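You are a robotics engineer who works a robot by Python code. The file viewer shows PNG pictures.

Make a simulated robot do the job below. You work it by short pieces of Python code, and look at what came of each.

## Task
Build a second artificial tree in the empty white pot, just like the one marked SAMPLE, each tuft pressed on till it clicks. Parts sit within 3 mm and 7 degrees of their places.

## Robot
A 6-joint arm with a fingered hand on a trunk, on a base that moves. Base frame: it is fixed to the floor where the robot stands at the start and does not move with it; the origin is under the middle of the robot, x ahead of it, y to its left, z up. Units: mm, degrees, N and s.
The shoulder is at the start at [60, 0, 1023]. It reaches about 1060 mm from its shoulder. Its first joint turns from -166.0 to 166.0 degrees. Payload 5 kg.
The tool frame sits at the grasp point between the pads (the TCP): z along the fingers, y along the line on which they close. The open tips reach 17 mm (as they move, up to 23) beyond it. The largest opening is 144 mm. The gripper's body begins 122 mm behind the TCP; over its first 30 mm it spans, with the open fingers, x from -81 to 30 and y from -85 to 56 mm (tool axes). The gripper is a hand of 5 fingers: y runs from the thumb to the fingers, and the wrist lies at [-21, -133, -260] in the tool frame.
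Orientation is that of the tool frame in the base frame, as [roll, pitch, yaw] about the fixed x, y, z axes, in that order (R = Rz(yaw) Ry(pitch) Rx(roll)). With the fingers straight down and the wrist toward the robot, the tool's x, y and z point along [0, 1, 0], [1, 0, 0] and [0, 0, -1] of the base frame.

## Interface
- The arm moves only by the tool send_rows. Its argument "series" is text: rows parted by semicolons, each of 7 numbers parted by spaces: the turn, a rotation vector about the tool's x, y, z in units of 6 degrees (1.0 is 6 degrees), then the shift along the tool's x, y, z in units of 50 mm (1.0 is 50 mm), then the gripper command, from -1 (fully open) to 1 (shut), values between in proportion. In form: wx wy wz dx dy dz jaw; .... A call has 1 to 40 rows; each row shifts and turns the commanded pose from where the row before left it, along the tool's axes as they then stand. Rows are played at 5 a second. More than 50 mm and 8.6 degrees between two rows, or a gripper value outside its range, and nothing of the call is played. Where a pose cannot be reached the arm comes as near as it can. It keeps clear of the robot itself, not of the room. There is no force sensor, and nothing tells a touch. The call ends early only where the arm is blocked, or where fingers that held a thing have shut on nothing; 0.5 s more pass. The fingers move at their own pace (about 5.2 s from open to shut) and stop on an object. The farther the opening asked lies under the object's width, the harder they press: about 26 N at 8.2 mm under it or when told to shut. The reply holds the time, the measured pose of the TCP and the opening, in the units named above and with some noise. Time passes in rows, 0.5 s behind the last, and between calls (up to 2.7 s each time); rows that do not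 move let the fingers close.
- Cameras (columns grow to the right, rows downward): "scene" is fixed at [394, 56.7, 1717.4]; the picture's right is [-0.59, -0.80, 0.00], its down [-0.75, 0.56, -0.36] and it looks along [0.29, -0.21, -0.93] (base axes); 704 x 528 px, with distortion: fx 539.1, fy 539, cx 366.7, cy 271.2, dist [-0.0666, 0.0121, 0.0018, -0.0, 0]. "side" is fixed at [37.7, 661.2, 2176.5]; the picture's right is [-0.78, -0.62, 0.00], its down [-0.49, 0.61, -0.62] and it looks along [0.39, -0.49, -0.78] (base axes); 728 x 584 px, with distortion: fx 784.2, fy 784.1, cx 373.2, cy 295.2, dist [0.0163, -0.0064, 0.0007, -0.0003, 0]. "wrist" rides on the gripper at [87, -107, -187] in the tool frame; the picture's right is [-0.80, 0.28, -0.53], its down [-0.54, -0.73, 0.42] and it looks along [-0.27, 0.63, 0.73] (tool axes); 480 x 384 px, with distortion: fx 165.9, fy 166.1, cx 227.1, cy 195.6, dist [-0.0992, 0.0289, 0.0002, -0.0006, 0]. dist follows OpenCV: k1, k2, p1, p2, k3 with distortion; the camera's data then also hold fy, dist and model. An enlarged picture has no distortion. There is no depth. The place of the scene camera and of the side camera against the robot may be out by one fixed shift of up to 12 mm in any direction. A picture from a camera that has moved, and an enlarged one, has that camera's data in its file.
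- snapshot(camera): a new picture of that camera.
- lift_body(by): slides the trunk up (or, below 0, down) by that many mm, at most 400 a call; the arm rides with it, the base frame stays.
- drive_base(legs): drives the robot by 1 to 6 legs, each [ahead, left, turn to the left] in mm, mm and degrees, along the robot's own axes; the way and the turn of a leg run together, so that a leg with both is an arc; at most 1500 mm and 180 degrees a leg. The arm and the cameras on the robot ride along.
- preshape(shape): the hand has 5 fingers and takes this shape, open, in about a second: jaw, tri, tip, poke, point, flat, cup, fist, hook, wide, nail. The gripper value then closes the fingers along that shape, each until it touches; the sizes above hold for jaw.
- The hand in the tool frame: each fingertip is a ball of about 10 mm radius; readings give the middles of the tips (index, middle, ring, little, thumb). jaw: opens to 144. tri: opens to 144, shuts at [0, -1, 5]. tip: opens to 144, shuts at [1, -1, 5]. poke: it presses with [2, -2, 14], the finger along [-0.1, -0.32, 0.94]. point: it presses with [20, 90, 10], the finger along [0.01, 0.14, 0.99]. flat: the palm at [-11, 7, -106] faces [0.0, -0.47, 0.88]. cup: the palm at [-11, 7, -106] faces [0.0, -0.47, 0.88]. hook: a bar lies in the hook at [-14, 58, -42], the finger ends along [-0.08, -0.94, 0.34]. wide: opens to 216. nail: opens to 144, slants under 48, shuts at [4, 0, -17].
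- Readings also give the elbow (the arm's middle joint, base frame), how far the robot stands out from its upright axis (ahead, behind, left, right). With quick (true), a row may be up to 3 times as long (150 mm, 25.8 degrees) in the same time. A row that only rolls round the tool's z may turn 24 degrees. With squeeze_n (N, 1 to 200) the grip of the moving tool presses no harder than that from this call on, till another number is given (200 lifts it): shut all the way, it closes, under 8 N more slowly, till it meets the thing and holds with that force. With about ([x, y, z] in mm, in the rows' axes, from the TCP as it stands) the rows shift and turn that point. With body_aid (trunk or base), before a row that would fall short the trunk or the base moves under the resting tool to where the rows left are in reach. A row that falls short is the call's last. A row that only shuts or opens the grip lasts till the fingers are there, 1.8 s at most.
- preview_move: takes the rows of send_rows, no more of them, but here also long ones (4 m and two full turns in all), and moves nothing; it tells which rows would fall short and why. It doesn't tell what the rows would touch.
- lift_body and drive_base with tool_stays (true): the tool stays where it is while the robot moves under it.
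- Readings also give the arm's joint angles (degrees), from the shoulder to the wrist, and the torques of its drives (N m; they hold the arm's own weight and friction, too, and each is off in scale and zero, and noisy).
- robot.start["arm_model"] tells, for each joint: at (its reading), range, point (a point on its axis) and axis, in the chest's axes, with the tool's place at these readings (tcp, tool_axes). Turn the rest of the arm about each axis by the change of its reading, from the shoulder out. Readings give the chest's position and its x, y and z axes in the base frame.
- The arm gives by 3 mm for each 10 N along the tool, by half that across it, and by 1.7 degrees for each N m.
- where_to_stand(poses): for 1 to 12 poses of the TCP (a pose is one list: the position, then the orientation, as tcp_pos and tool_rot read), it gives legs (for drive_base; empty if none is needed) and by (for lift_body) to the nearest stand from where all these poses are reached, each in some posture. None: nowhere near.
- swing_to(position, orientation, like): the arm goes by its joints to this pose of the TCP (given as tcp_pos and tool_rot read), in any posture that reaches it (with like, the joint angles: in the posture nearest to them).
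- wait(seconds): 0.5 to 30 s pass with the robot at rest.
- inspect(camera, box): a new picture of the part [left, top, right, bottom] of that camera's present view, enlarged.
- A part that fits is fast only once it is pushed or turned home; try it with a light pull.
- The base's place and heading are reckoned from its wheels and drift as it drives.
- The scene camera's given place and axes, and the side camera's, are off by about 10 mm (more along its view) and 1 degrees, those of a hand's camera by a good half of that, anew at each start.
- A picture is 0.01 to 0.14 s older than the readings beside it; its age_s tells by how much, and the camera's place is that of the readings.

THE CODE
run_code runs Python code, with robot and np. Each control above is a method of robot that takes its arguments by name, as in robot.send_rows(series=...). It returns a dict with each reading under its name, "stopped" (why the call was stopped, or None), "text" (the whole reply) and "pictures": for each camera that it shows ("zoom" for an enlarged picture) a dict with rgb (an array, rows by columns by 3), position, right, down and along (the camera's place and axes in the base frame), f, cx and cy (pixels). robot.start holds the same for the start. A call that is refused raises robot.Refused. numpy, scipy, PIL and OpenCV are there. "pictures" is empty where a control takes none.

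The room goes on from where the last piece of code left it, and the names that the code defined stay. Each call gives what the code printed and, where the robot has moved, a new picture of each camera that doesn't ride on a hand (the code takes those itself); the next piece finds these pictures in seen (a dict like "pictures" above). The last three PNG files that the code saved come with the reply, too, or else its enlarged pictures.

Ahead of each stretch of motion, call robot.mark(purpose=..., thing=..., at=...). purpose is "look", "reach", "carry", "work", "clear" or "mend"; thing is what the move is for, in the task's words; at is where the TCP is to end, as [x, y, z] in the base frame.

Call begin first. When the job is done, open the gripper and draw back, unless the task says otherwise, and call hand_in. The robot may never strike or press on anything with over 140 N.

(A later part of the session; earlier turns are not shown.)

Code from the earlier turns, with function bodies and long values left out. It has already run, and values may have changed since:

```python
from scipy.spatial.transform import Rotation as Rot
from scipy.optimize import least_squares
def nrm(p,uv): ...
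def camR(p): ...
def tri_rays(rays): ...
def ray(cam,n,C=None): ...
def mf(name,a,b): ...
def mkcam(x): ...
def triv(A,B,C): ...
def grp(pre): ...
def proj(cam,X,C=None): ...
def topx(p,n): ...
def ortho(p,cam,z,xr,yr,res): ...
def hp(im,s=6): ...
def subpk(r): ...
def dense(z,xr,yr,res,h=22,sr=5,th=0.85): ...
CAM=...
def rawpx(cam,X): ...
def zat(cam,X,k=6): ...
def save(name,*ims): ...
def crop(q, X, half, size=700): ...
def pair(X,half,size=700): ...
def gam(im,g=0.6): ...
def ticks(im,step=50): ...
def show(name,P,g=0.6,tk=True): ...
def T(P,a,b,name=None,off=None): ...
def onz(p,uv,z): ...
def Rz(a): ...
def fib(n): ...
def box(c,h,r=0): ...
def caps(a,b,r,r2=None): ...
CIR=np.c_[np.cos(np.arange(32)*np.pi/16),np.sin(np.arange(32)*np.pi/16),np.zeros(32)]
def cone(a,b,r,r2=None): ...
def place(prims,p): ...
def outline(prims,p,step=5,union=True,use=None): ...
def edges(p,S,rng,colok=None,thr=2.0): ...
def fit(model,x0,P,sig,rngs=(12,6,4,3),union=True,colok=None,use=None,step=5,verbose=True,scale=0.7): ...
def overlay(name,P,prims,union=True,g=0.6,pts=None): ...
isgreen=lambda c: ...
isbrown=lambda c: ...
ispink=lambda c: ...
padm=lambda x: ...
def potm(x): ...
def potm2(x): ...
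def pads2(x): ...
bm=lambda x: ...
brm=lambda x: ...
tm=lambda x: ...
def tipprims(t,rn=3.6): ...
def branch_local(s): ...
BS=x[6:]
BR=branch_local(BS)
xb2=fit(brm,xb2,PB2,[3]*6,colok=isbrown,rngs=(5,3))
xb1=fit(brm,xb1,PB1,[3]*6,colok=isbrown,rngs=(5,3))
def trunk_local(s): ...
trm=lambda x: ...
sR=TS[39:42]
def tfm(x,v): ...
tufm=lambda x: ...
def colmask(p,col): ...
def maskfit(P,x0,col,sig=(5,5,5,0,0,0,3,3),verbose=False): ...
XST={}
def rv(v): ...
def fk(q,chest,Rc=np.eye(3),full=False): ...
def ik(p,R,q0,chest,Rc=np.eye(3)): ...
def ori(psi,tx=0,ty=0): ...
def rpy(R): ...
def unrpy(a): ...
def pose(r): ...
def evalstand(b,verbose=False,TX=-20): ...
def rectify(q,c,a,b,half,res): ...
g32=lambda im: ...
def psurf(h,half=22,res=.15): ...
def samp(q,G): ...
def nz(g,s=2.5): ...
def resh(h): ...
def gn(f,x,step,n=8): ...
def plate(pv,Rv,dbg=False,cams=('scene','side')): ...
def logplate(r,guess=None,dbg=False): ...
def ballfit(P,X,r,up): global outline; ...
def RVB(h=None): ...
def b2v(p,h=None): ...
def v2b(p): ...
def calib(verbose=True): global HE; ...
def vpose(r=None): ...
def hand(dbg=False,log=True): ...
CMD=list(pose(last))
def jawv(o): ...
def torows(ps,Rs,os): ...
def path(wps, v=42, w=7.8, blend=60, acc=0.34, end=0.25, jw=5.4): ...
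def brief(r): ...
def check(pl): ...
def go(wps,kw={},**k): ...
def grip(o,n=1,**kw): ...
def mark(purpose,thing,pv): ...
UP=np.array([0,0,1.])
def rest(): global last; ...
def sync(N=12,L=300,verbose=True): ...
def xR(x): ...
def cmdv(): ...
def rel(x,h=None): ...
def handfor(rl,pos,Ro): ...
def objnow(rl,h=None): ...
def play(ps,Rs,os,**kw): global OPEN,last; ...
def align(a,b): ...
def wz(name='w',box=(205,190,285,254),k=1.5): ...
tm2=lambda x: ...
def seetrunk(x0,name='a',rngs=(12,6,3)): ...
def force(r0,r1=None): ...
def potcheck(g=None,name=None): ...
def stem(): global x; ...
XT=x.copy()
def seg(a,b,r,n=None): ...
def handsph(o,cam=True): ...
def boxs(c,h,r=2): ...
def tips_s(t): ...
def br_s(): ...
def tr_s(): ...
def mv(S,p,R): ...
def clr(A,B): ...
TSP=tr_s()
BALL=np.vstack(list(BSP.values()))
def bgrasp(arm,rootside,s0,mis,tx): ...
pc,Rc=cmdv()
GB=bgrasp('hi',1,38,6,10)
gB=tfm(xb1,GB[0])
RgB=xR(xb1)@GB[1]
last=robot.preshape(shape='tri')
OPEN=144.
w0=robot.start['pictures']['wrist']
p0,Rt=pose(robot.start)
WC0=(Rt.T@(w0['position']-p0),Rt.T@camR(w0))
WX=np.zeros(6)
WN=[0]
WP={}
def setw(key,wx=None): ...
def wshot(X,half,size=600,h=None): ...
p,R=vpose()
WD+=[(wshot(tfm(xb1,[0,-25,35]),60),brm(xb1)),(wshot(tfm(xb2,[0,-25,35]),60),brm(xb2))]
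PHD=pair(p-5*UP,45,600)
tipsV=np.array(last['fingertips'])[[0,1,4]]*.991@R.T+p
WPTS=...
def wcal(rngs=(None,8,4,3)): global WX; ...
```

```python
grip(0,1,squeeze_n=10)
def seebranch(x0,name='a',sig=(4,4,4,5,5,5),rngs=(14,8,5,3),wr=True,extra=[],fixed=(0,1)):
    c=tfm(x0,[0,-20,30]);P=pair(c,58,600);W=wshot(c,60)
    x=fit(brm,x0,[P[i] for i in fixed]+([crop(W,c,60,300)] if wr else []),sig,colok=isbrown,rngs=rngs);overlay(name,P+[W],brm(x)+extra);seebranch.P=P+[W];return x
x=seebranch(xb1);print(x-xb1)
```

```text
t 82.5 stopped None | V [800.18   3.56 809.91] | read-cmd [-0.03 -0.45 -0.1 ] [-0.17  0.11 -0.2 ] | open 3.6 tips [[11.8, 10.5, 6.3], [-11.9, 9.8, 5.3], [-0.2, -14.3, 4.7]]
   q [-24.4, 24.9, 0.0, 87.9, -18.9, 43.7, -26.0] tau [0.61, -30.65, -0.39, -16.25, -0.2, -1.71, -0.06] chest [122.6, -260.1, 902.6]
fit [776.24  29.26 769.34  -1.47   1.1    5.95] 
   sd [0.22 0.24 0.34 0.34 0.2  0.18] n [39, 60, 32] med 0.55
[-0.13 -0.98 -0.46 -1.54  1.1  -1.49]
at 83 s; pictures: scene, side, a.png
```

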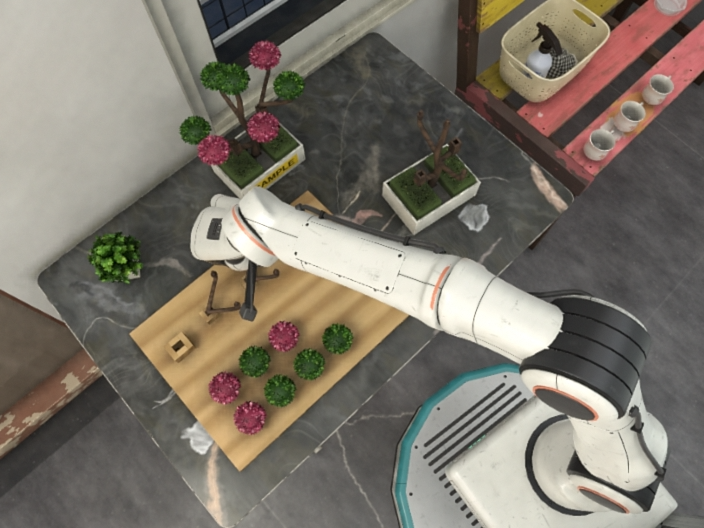

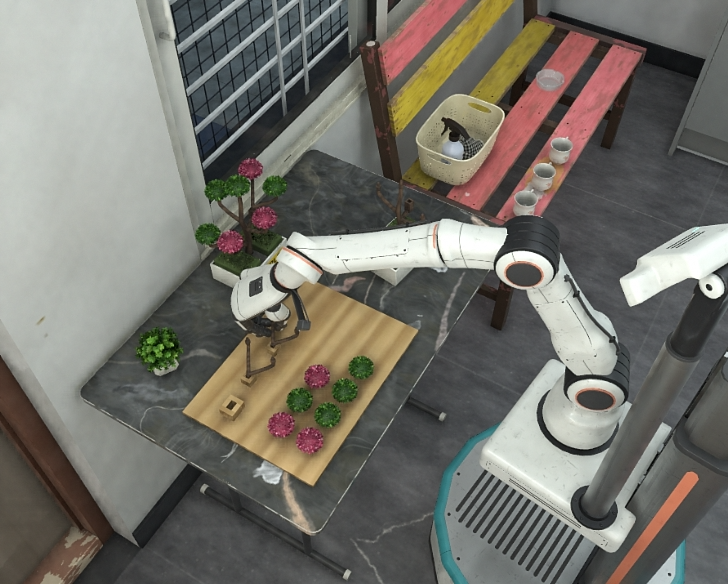

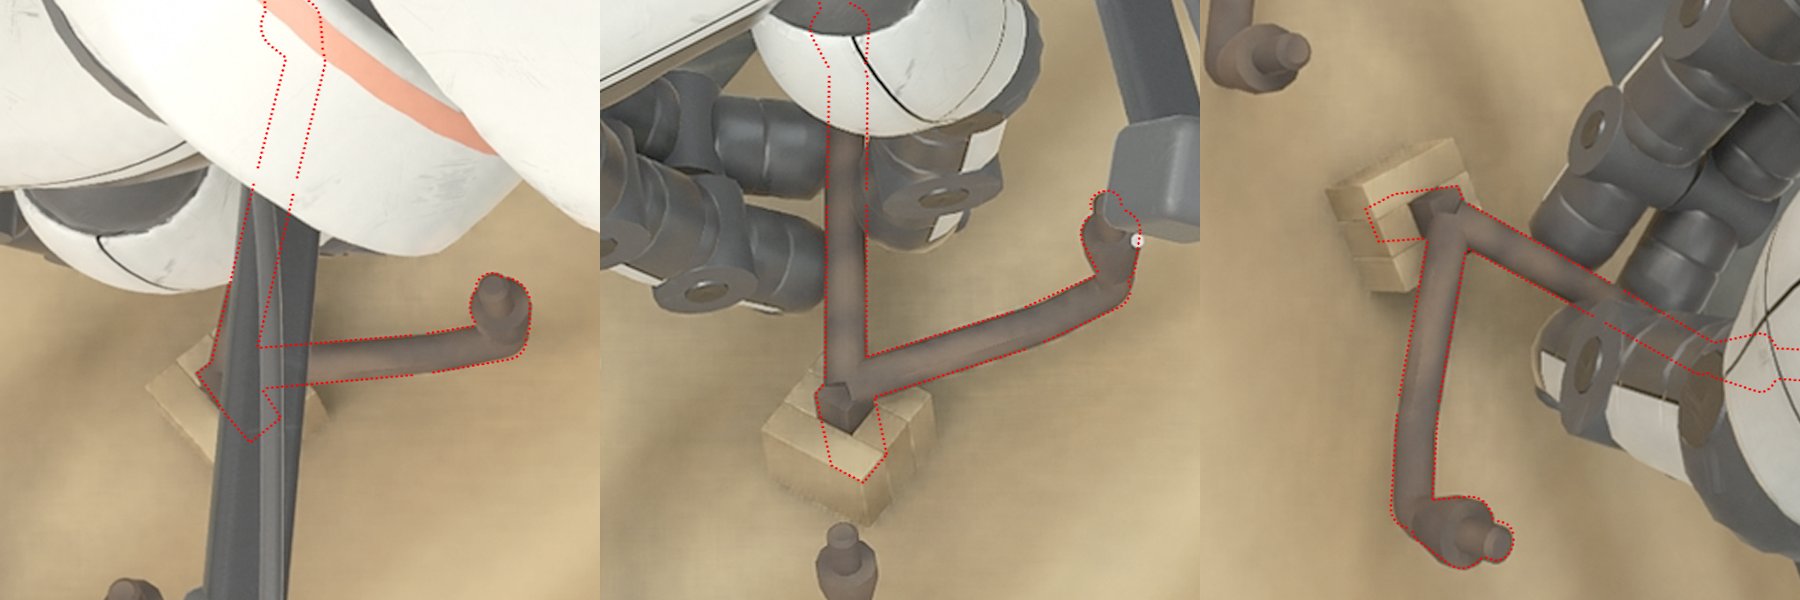

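```python
TEN=boxs([0,0,12.5],[3.85,3.85,12.5]);BFULL=np.vstack([BALL,TEN])
def pathclr(pl,obst,held=None,o=None,skip=0):
    ps=np.vstack([CMD[0],pl[0]]);Rs=[CMD[1]]+list(pl[1]);os=[OPEN]+list(pl[2]);out=[]
    for i in range(1,len(ps)):
        c=[]
        for t in(.25,.5,.75,1):
            R=RVB()@Rs[i-1]@rv(t*Rot.from_matrix(Rs[i-1].T@Rs[i]).as_rotvec());p=b2v(ps[i-1]*(1-t)+ps[i]*t)
            H=handsph(os[i] if o is None else o)
            if held is not None: H=np.vstack([H,held])
            c.append(clr(mv(H,p,R),obst))
        out.append(min(c))
    print('clearance',np.round(out).astype(int).tolist());return min(out[skip:])
SAMPLE=np.array([np.r_[v[:3],30] for v in XST.values()])
def tree(): return np.vstack([mv(TSP,XT[:3],xR(XT))]+[mv(BALL,b[:3],xR(b)) for b in XB.values()]+[tuftsph(c) for c in PLACED.values()])
def tuftsph(c): return np.vstack([np.r_[c+9*v,19] for v in CIR[::4]])
XB={};PLACED={}
pc,Rc=cmdv();RL=rel(x);r0=last
sock=tfm(XT,sR);ph,Rh=handfor(RL,sock+9*UP,xR(XT))
mark('carry','branch',ph-27*UP)
go([(pc+24*UP,Rc,0)],v=9,end=.5);print('force',force(r0))
pl=path([(pc+[-10,-20,110],Rc,0,60),(np.array([640,-350,1030]),Rh,0,80),(ph+[-25,-25,50],Rh,0,25),(ph+[0,-2,14],Rh,0,8),(ph,Rh,0)],v=38,acc=.25,end=.2)
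held=mv(BFULL,*RL);pathclr(pl,np.vstack([tree(),SAMPLE]),held,o=8);check(pl)
x=seebranch(objnow(RL));print(x-objnow(RL))
```

```text
5 rows; every row is in reach
t 83.9 stopped None | V [798.85   2.51 834.99] | read-cmd [-1.38 -1.52  0.99] [-0.17  0.11 -0.2 ] | open 3.9 tips [[11.8, 10.5, 6.3], [-11.9, 9.8, 5.3], [-0.2, -14.3, 4.7]]
   q [-24.4, 23.6, 0.0, 86.2, -19.4, 47.0, -27.6] tau [0.7, -29.84, -0.38, -16.44, -0.23, -1.56, -0.06] chest [122.6, -260.1, 902.6]
force [0.21 0.22 0.51]
clearance [49, 51, 54, 59, 74, 85, 92, 101, 113, 112, 85, 66, 55, 41, 32, 30, 31, 39, 29, 16, 9]
21 rows; every row is in reach
fit [776.29  29.38 793.17  -0.82   0.16   6.31] 
   sd [0.13 0.12 0.19 0.2  0.18 0.11] n [93, 135, 60] med 0.69
[ 1.38  1.18 -1.25  0.64 -0.94  0.36]
at 84 s; pictures: scene, side, a.png
```

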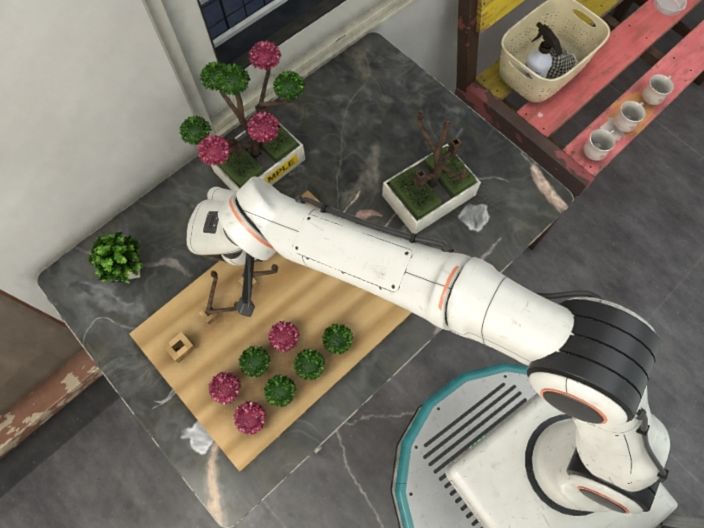

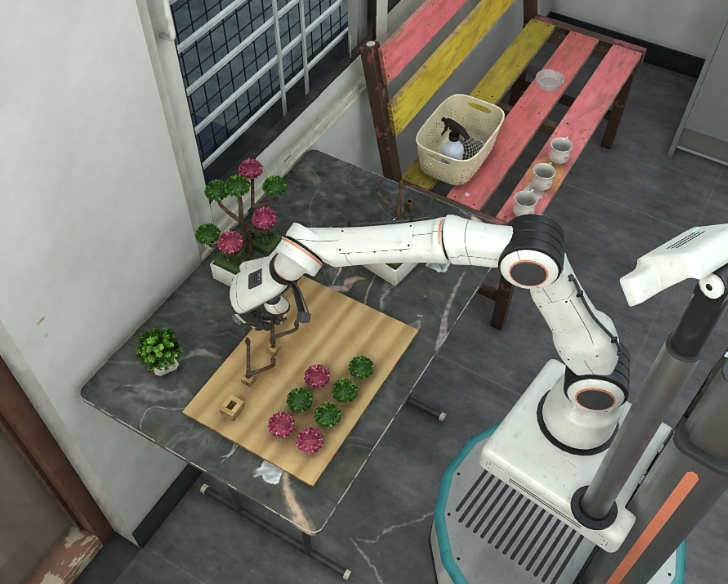

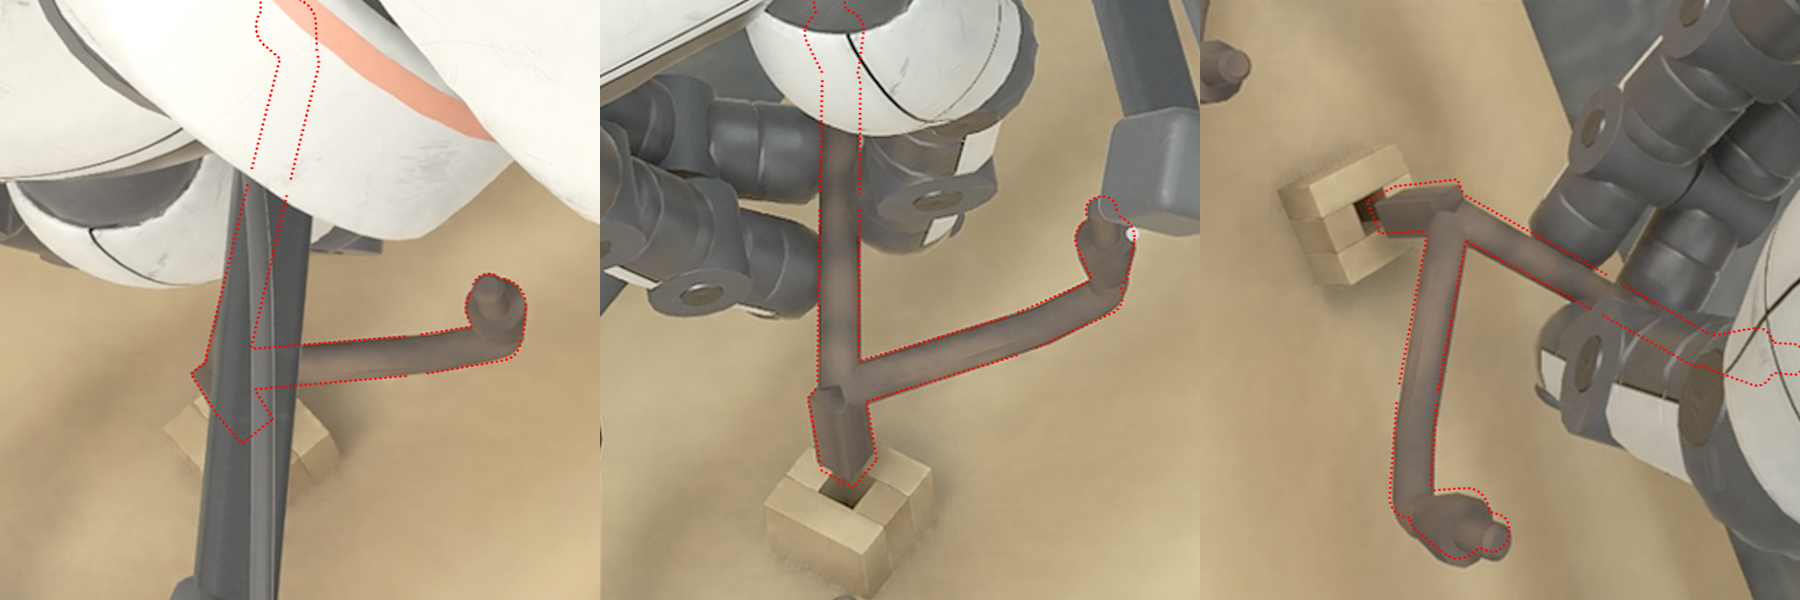

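```python
play(*pl);rest();hand()
def seetrunk(x0,name=None,rngs=(8,5,3),sig=[1,1,.3,2,2,2]):
    Pw=pair(x0[:3]+125*UP,105,800);x=fit(trm,x0,Pw,sig,colok=isbrown,rngs=rngs)
    if name: overlay(name,Pw,trm(x))
    return x
XT=seetrunk(XT)
BR[0]=box([0,0,13.5],[3.85,3.85,11.5])
x=seebranch(objnow(RL),extra=trm(XT));print('foot - socket (trunk axes)',(x[:3]-tfm(XT,sR))@xR(XT),x[3:]-XT[3:])
```

```text
t 89.2 stopped None | V [ 750.65 -422.21  969.91] | read-cmd [-0.95  0.2   2.08] [-0.07  0.17  0.02] | open 3.9 tips [[11.8, 10.5, 6.3], [-11.9, 9.8, 5.3], [-0.2, -14.3, 4.7]]
   q [21.7, 9.0, 0.0, 86.9, 0.4, 68.5, -83.6] tau [0.35, -23.74, -0.44, -16.23, 1.13, -0.66, -0.02] chest [122.5, -261.1, 903.9]
t 89.7 stopped None | V [ 750.65 -422.21  969.81] | read-cmd [-0.95  0.2   1.98] [-0.01  0.09  0.04] | open 3.9 tips [[11.8, 10.5, 6.3], [-11.9, 9.8, 5.3], [-0.2, -14.3, 4.7]]
   q [21.7, 9.1, 0.0, 86.9, 0.4, 68.5, -83.6] tau [0.53, -24.26, -0.46, -16.22, 1.24, -0.74, -0.04] chest [122.5, -261.1, 903.9]
plate score [0.96 0.96] miss 0.08
hand seen minus read [ 0.09 -0.08 -1.36]
fit [ 731.71 -357.    767.86    0.11    0.04   -0.8 ] 
   sd [0.09 0.13 0.12 0.04 0.03 0.03] n [469, 494] med 0.43
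fit [ 730.5  -392.09  929.64    0.33   -1.46   -0.38] 
   sd [0.12 0.16 0.19 0.26 0.19 0.1 ] n [212, 181, 106] med 0.77
foot - socket (trunk axes) [-0.91  0.83 10.77] [ 0.22 -1.5   0.42]
at 90 s; pictures: scene, side, a.png
```

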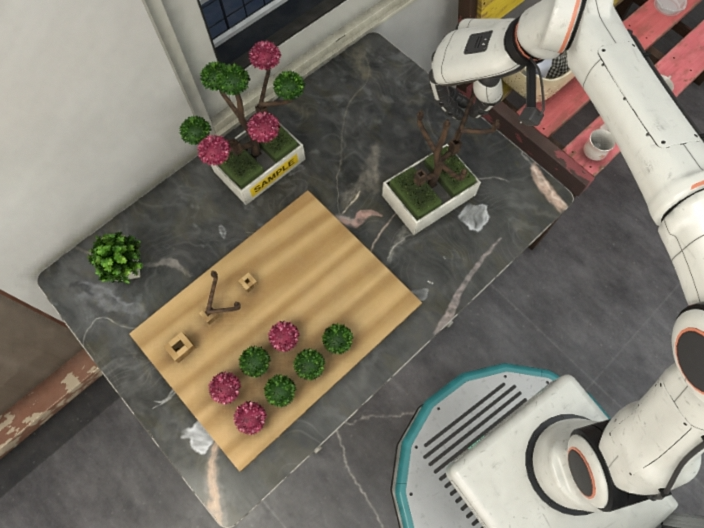

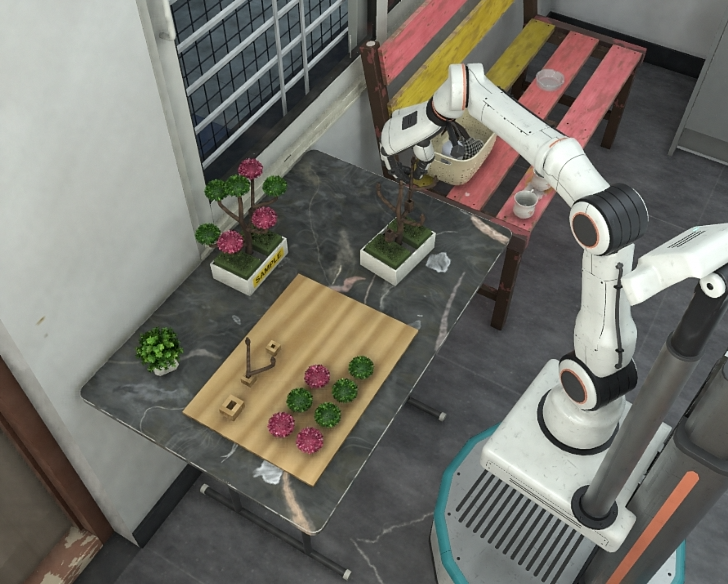

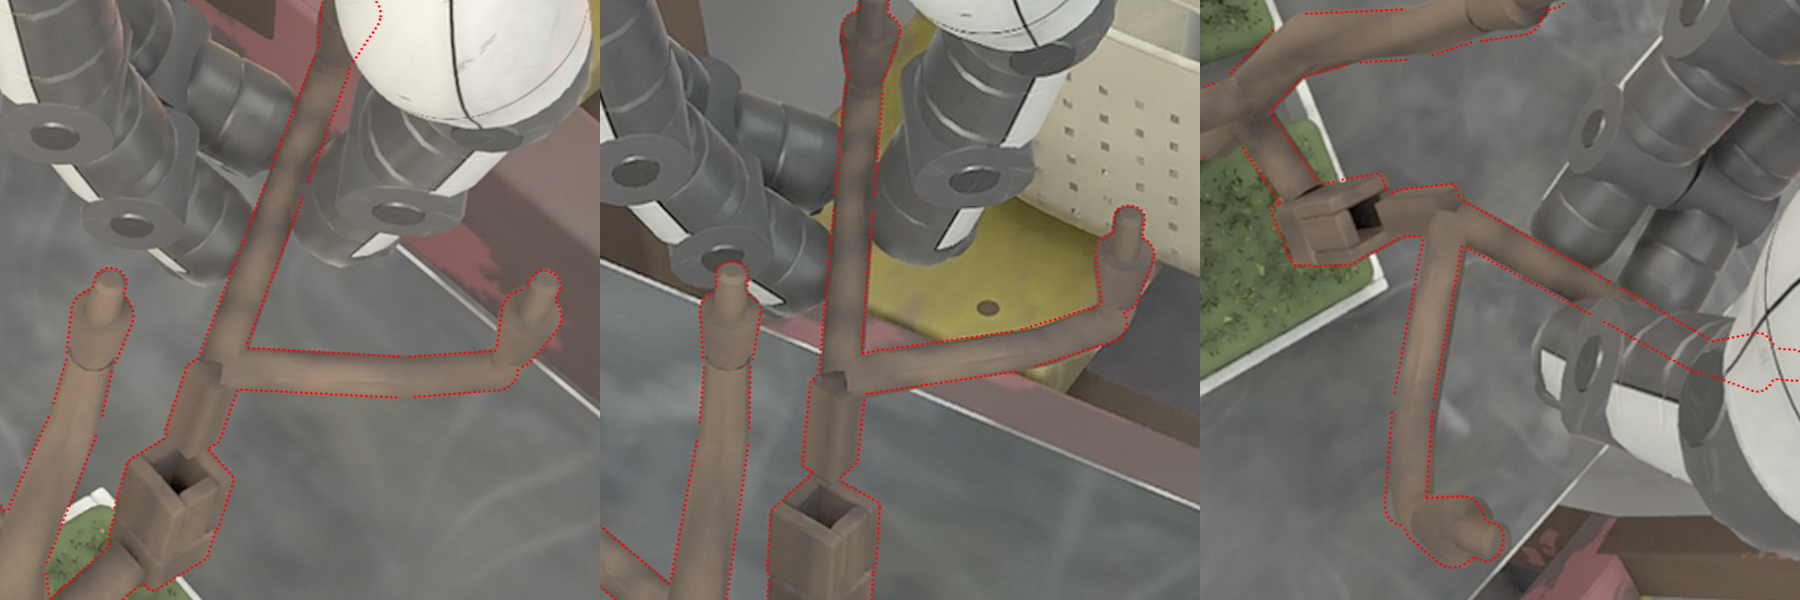

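```python
Pb=pair(tfm(x,[0,-20,35]),55,700);Pf=pair(x[:3]-2*UP,22,500)
bm2=lambda x:place([box([0,0,(x[8]+x[9])/2],[x[6],x[7],(x[9]-x[8])/2])]+BR[1:],x[:6])
x3=fit(bm2,np.r_[x,3.85,3.85,2,25],Pb+Pf,[4,4,4,5,5,5,.5,.5,2,2],colok=isbrown,rngs=(6,4,3))
BR[0]=box([0,0,(x3[8]+x3[9])/2],[x3[6],x3[7],(x3[9]-x3[8])/2]);x=x3[:6]
XT=fit(trm,XT,pair(XT[:3]+125*UP,105,800)+Pf,[1,1,.3,2,2,2],colok=isbrown,rngs=(5,3))
print('foot - socket (trunk axes)',(x[:3]-tfm(XT,sR))@xR(XT),x[3:]-XT[3:])
mouth=lambda s:place([box(s,[4.4,4.1,.001])],XT)
overlay('a',Pf,brm(x)+mouth(sR),False)
hp=hand(log=False);hh=(hp,vpose()[1])
WD+=[(wshot(tfm(x,[0,-20,30]),60,h=hh),brm(x)),(wshot(tfm(XT,[0,0,170]),85,h=hh),trm(XT))]
wcal((10,6,4,3));overlay('b',[WD[-2][0],WD[-1][0]],brm(x)+trm(XT))
```

```text
fit [ 731.87 -393.68  927.33    0.08   -2.21   -0.26    3.87    4.19    2.03   25.26] 
   sd [0.08 0.12 0.14 0.17 0.12 0.06 0.03 0.04 0.08 0.1 ] n [261, 231, 111, 95] med 0.65
fit [ 731.72 -357.16  767.86    0.08    0.07   -0.83] 
   sd [0.08 0.11 0.09 0.04 0.03 0.02] n [469, 495, 173, 170] med 0.48
foot - socket (trunk axes) [ 0.41 -0.68  8.44] [ 0.   -2.28  0.57]
plate score [0.96 0.96] miss 0.08
hand seen minus read [ 0.08 -0.06 -1.34]
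WX [ 4.7   5.1  -0.48  0.15 -0.01  0.49] [99, 156, 45, 162, 174, 219] [-1.48  0.89 -1.43  1.04  1.08  0.65  0.96 -1.3  -0.39 -1.05] 1.086158699258407
at 90 s; pictures: a.png, b.png
```

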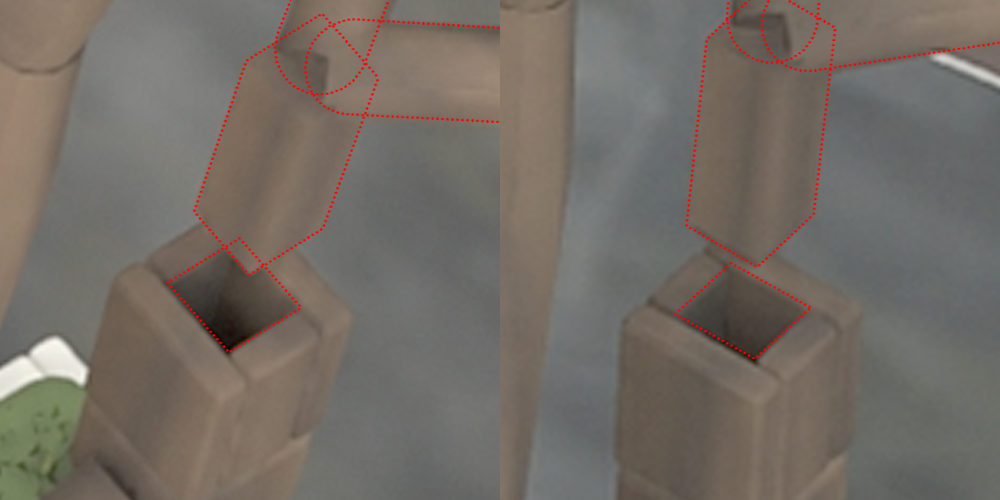

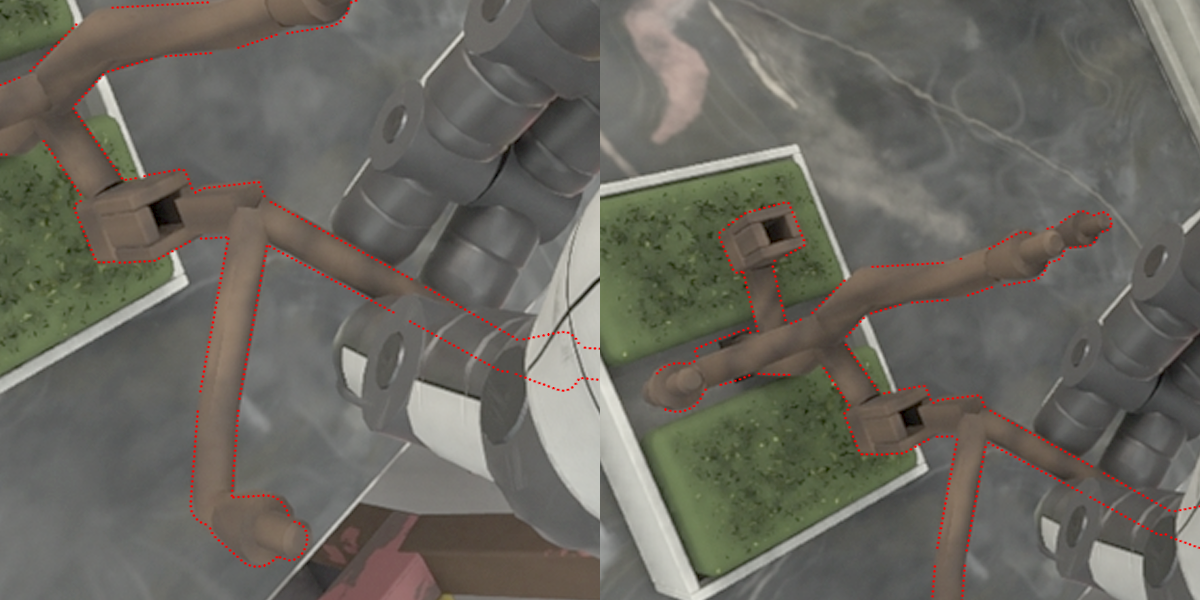

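```python
def wreg(W,prims,X,half=28):
    q=crop(W,X,half,int(half*8));d=fit(lambda d:[v+d for v in prims],np.zeros(3),[q],[1.5]*3,colok=isbrown,rngs=(10,6,4,3),verbose=False,step=4)
    o,R=CAM[W['cam']];v=(X-o)/np.linalg.norm(X-o);d-=v*(d@v);CAM[W['cam']]=(o-d,R);print('wrist reg',d,len(fit.D[0][1]))
def seebranch2(x0,s,fixed=(0,1),name='a',sig=(4,4,4,5,5,5),rngs=(10,6,4,3)):
    c=tfm(x0,[0,-15,25]);Pb=pair(c,58,600);Pf=pair(x0[:3]+3*UP,24,400);W=wshot(c,62,560);wreg(W,trm(XT),tfm(XT,s-[0,0,14]))
    Wf=crop(W,x0[:3]+3*UP,24,400)
    x=fit(brm,x0,[Pb[i] for i in fixed]+[Pf[i] for i in fixed]+[W,Wf],sig,colok=isbrown,rngs=rngs)
    print('foot - socket (trunk axes)',(x[:3]-tfm(XT,s))@xR(XT),x[3:]-XT[3:]);overlay(name,Pf+[Wf],brm(x)[:1]+mouth(s),False);seebranch2.P=Pb+[W];return x
x=seebranch2(x,sR)
```

```text
wrist reg [ 0.6  -0.25  0.34] 101
fit [ 731.01 -392.51  928.88    0.82   -1.59   -0.26] 
   sd [0.04 0.05 0.05 0.11 0.09 0.06] n [216, 164, 110, 86, 216, 126] med 0.61
foot - socket (trunk axes) [-0.46  0.48  9.99] [ 0.74 -1.65  0.57]
at 90 s; pictures: a.png
```

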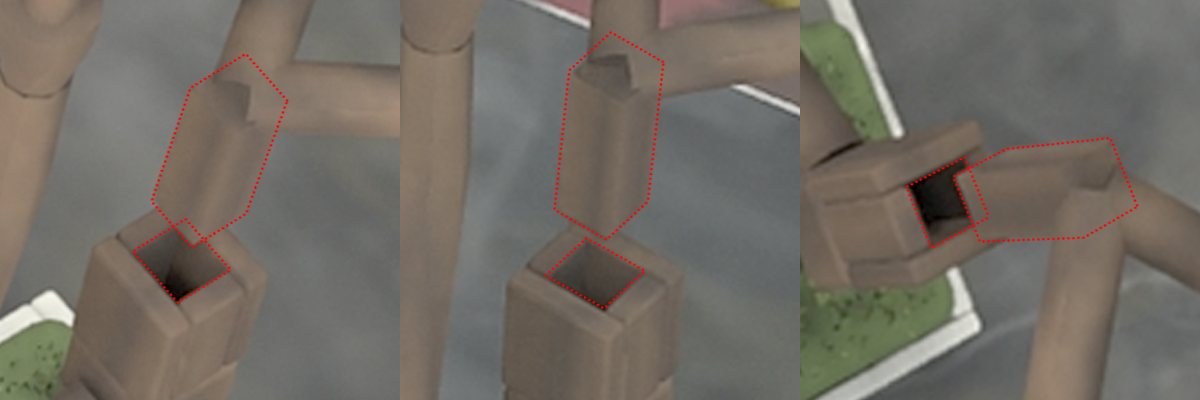

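```python
RL=rel(x,cmdv());ph,Rh=handfor(RL,tfm(XT,sR+[0,0,1]),xR(XT));r0=last
go([(ph,Rh,0)],v=5);rest();print('force',force(r0))
x=seebranch2(objnow(RL,cmdv()),sR)
```

```text
5 rows; every row is in reach
t 91.0 stopped None | V [ 751.61 -423.13  959.2 ] | read-cmd [-1.26 -0.53  0.58] [-0.11 -0.13  0.04] | open 3.9 tips [[11.8, 10.5, 6.3], [-11.9, 9.8, 5.3], [-0.2, -14.3, 4.7]]
   q [20.9, 10.1, 0.0, 86.6, -1.5, 68.2, -81.8] tau [0.91, -25.31, -0.38, -16.15, 1.24, -0.88, -0.1] chest [122.5, -261.1, 903.9]
t 91.5 stopped None | V [ 751.61 -423.23  959.2 ] | read-cmd [-1.26 -0.63  0.58] [-0.05 -0.21  0.06] | open 3.9 tips [[11.8, 10.5, 6.3], [-11.9, 9.8, 5.3], [-0.2, -14.3, 4.7]]
   q [20.9, 10.1, 0.0, 86.6, -1.4, 68.2, -81.8] tau [0.55, -24.83, -0.37, -16.23, 1.13, -0.77, -0.05] chest [122.6, -261.1, 903.9]
force [ 0.4   0.26 -0.54]
wrist reg [-0.87 -1.08 -0.21] 100
fit [ 732.75 -393.16  919.06   -0.35   -0.84   -0.66] 
   sd [0.05 0.06 0.06 0.14 0.12 0.07] n [227, 160, 107, 101, 199, 122] med 0.69
foot - socket (trunk axes) [ 1.29 -0.16  0.17] [-0.43 -0.9   0.17]
at 91 s; pictures: scene, side, a.png
```

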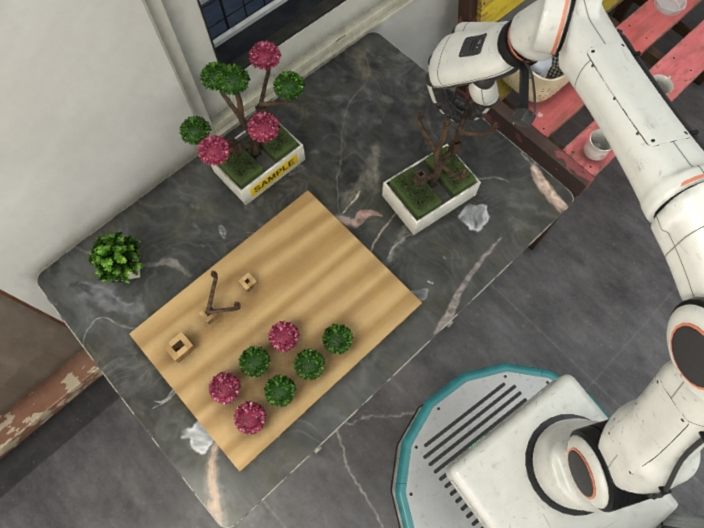

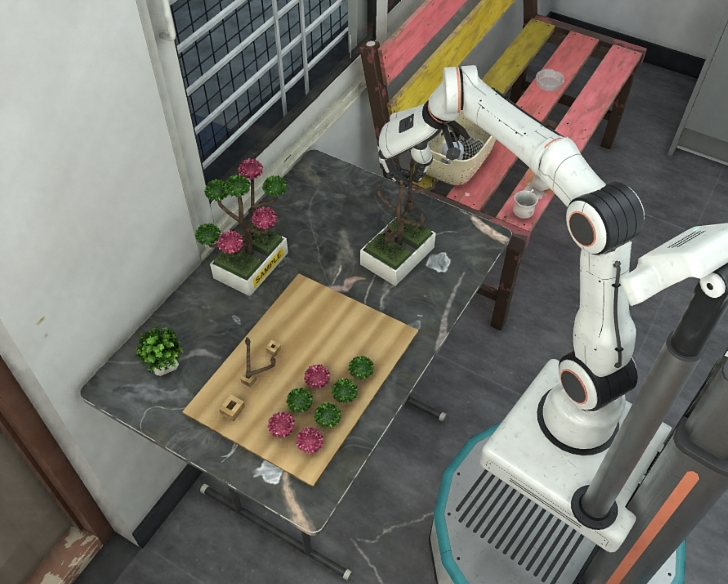

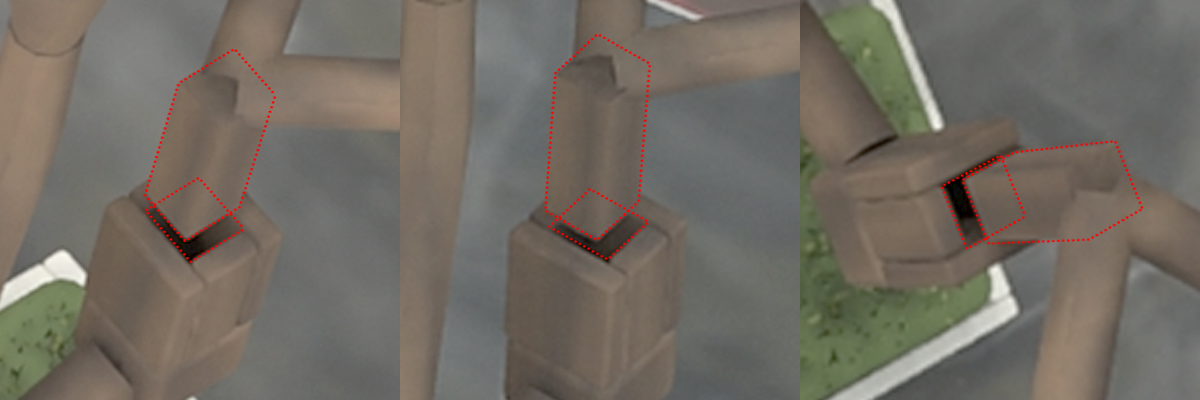

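```python
pc,Rc=cmdv();r0=last;mark('work','branch',pc-18*UP)
pn=pc+[-1.2,.1,0]
play([v2b(pn-d*UP) for d in(0.2,1,3,5.5,8)],[CMD[1]]*5,[0]*5);rest();print('force',force(r0))
XT=seetrunk(XT)
x=seebranch2(np.r_[x[:3]+[-1.2,0,-8],x[3:]],sR)
```

```text
t 92.8 stopped None | V [ 751.3  -422.44  950.68] | read-cmd [-0.36  0.06  0.05] [-0.05 -0.21  0.06] | open 3.9 tips [[11.8, 10.5, 6.3], [-11.9, 9.8, 5.3], [-0.2, -14.3, 4.7]]
   q [20.9, 10.1, 0.0, 87.8, -0.8, 66.8, -81.8] tau [0.42, -25.1, -0.38, -15.97, 1.22, -0.86, -0.06] chest [122.6, -261.1, 903.9]
t 93.3 stopped None | V [ 751.3  -422.44  950.78] | read-cmd [-0.36  0.06  0.15] [-0.05 -0.21  0.06] | open 3.9 tips [[11.8, 10.5, 6.3], [-11.9, 9.8, 5.3], [-0.2, -14.3, 4.7]]
   q [20.9, 10.1, 0.0, 87.8, -0.7, 66.8, -81.8] tau [0.59, -24.76, -0.43, -16.39, 1.13, -0.78, -0.03] chest [122.6, -261.1, 903.9]
force [-0.02  0.   -0.08]
fit [ 731.52 -357.01  768.      0.12    0.25   -0.56] 
   sd [0.09 0.13 0.12 0.04 0.03 0.03] n [470, 495] med 0.42
wrist reg [-0.59 -0.22 -0.25] 94
fit [ 731.86 -393.26  910.69   -0.46   -0.14   -0.88] 
   sd [0.09 0.1  0.07 0.19 0.17 0.07] n [234, 165, 87, 88, 198, 96] med 0.75
foot - socket (trunk axes) [-0.   -0.32 -8.3 ] [-0.58 -0.39 -0.32]
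at 93 s; pictures: scene, side, a.png
```

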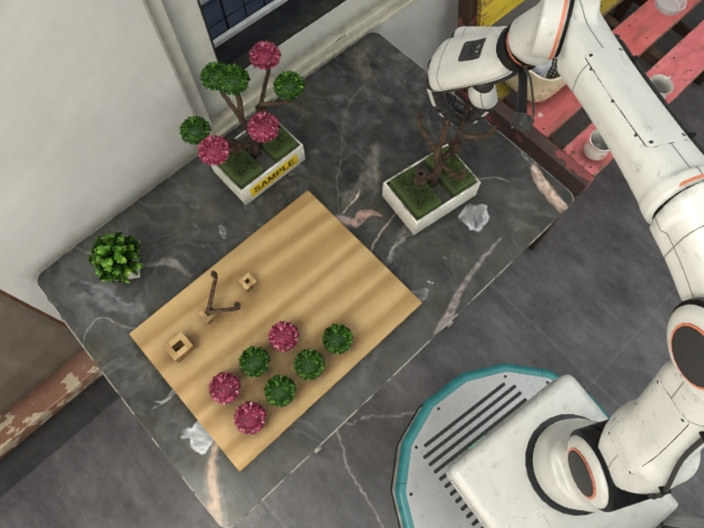

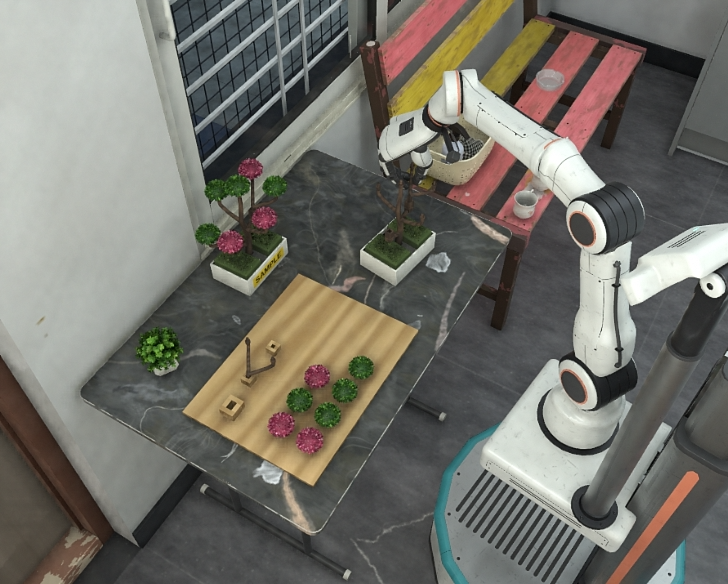

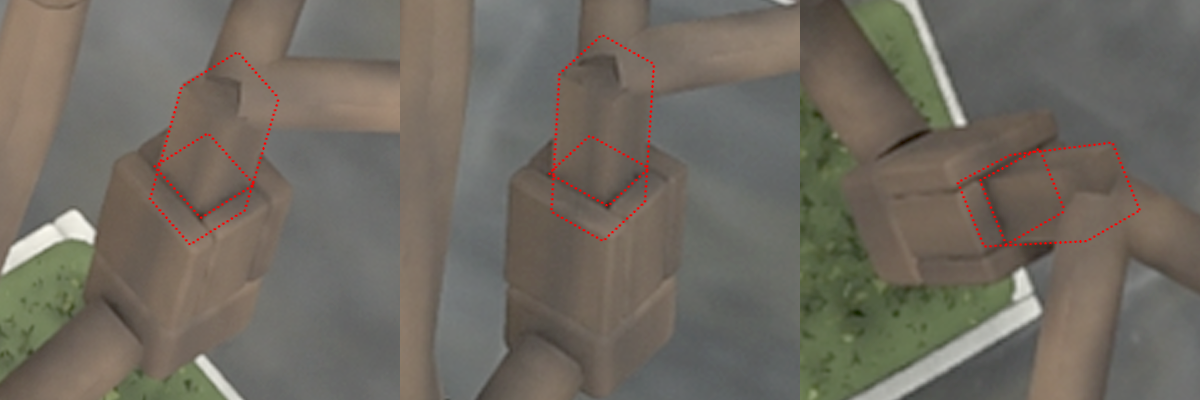

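```python
pc,Rc=cmdv();r0=last;pseat=pc-9.5*UP
go([(pseat-4*UP,Rc,0)],v=4);rest();print('force',force(r0))
XT=seetrunk(XT)
x=seebranch2(np.r_[x[:3]+[0,0,-9.5],x[3:]],sR)
```

```text
6 rows; every row is in reach
t 94.7 stopped None | V [ 751.57 -423.45  939.48] | read-cmd [-0.09 -0.96  2.37] [-0.14 -0.27  0.16] | open 3.9 tips [[11.8, 10.5, 6.3], [-11.9, 9.8, 5.3], [-0.2, -14.3, 4.7]]
   q [20.9, 10.1, 0.0, 89.4, 0.2, 64.8, -81.8] tau [-0.41, -22.19, -0.53, -14.18, 1.31, -0.39, 0.08] chest [122.4, -261.1, 904.0]
t 95.2 stopped None | V [ 751.57 -423.35  939.48] | read-cmd [-0.09 -0.86  2.37] [-0.14 -0.27  0.16] | open 3.9 tips [[11.8, 10.5, 6.3], [-11.9, 9.8, 5.3], [-0.2, -14.3, 4.7]]
   q [20.9, 10.1, 0.0, 89.4, 0.2, 64.8, -81.8] tau [-0.08, -22.49, -0.37, -14.41, 1.22, -0.26, 0.03] chest [122.4, -261.1, 903.9]
force [ 0.36 -1.22  3.71]
fit [ 731.41 -356.72  767.98    0.43    0.03   -0.65] 
   sd [0.09 0.13 0.13 0.04 0.03 0.03] n [466, 486] med 0.43
wrist reg [-0.11 -0.85  0.12] 93
fit [ 730.01 -392.95  901.1     0.82    2.14   -0.45] 
   sd [0.07 0.09 0.07 0.16 0.12 0.06] n [240, 165, 67, 60, 191, 87] med 0.64
foot - socket (trunk axes) [ -1.13   0.37 -17.69] [0.39 2.11 0.2 ]
at 95 s; pictures: scene, side, a.png
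```

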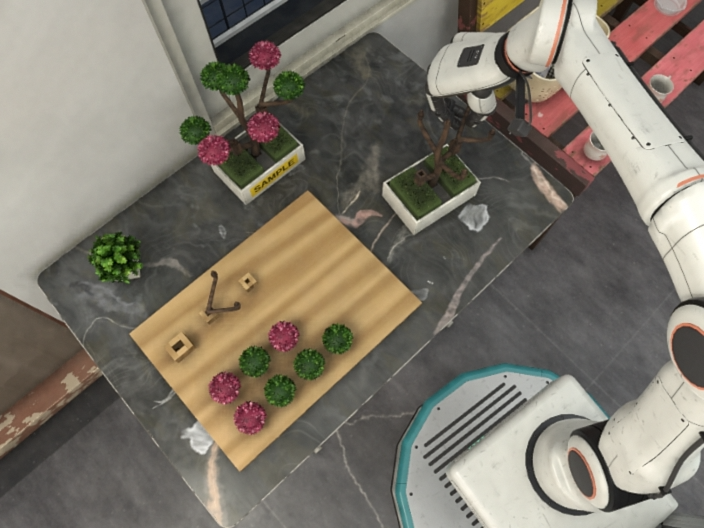

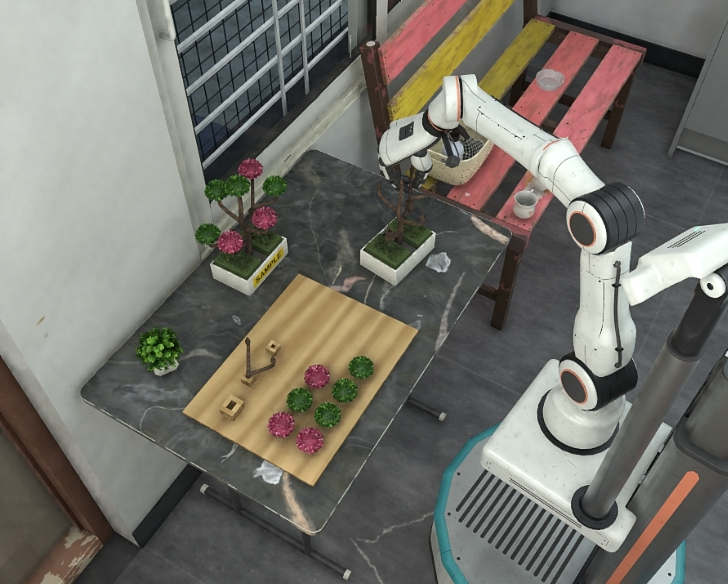

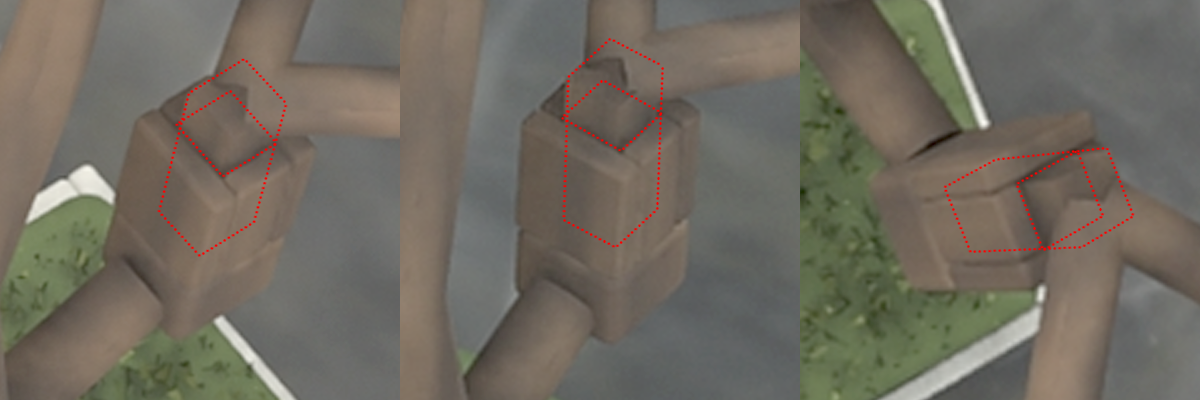

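```python
XB['R']=x.copy();RELB=rel(x)
mark('clear','branch',pseat+60*UP)
play([v2b(pseat-d*UP) for d in(2,.8,.5)],[CMD[1]]*3,[8,16,20])
pc,Rc=cmdv()
gB=tfm(xb2,GB[0]);RgB=xR(xb2)@GB[1]
mark('reach','branch',gB)
pl=path([(pc+[0,-3,45],Rc,22,15),(pc+[-45,-12,85],Rc,22,30),(np.array([640,-340,1035]),Rc,22,70),(gB+[-10,-20,120],RgB,22,60),(gB+30*UP,RgB,22)])
if pathclr(pl,np.vstack([tree(),SAMPLE,mv(BALL,xb2[:3],xR(xb2))]))>3 and check(pl):
    play(*pl);rest();hp=hand();print('hover error',(hp-gB-30*UP))
    Pw=pair(XT[:3]+[0,-20,130],110,800);XT=seetrunk(XT);XB['R']=fit(brm,XB['R'],pair(tfm(XB['R'],[0,-25,35]),55,600),[.4,.4,.2,3,3,3],colok=isbrown,rngs=(12,6,3))
    overlay('a',Pw[:1],trm(XT)+brm(XB['R']))
```

```text
t 96.9 stopped None | V [ 752.96 -422.66  941.26] | read-cmd [ 1.31 -0.15  0.64] [-0.14 -0.27  0.16] | open 19.8 tips [[11.4, 19.4, 5.7], [-12.1, 20.9, 5.9], [0.1, -21.1, 4.0]]
   q [20.9, 10.2, 0.0, 89.0, 0.0, 65.2, -81.7] tau [0.53, -25.09, -0.42, -16.05, 1.12, -0.82, -0.02] chest [122.6, -261.1, 903.9]
clearance [7, 7, 11, 25, 27, 29, 45, 65, 90, 120, 139, 130, 128, 120, 117, 91, 67, 42, 19, 10, 10]
21 rows; every row is in reach
t 102.2 stopped None | V [786.67  91.59 841.34] | read-cmd [-1.35 -1.25  1.19] [ 0.11  0.34 -0.02] | open 21.0 tips [[12.4, 21.0, 6.6], [-12.1, 20.9, 5.9], [-0.1, -22.1, 4.3]]
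   q [-32.3, 28.5, 0.0, 77.9, -25.3, 52.4, -19.4] tau [0.57, -32.59, -0.45, -16.3, -0.34, -1.57, -0.07] chest [122.5, -260.3, 903.2]
t 102.7 stopped None | V [786.58  91.79 841.34] | read-cmd [-1.45 -1.05  1.19] [ 0.11  0.34 -0.02] | open 21.0 tips [[12.4, 21.0, 6.6], [-12.1, 20.9, 5.9], [-0.1, -22.1, 4.3]]
   q [-32.3, 28.5, 0.0, 77.9, -25.3, 52.4, -19.4] tau [0.45, -32.04, -0.38, -16.43, -0.41, -1.63, -0.03] chest [122.5, -260.3, 903.2]
plate score [0.23 0.9 ] miss 0.58
hand seen minus read [-0.26  1.15  1.42]
hover error [-1.7   0.12  2.6 ]
fit [ 731.48 -356.73  768.06    1.22    0.06   -0.82] 
   sd [0.09 0.13 0.13 0.04 0.03 0.03] n [468, 459] med 0.4
fit [ 729.88 -394.51  900.88    1.7     1.26   -0.48] 
   sd [0.1  0.13 0.14 0.28 0.18 0.07] n [267, 181] med 0.59
at 103 s; pictures: scene, side, a.png
```

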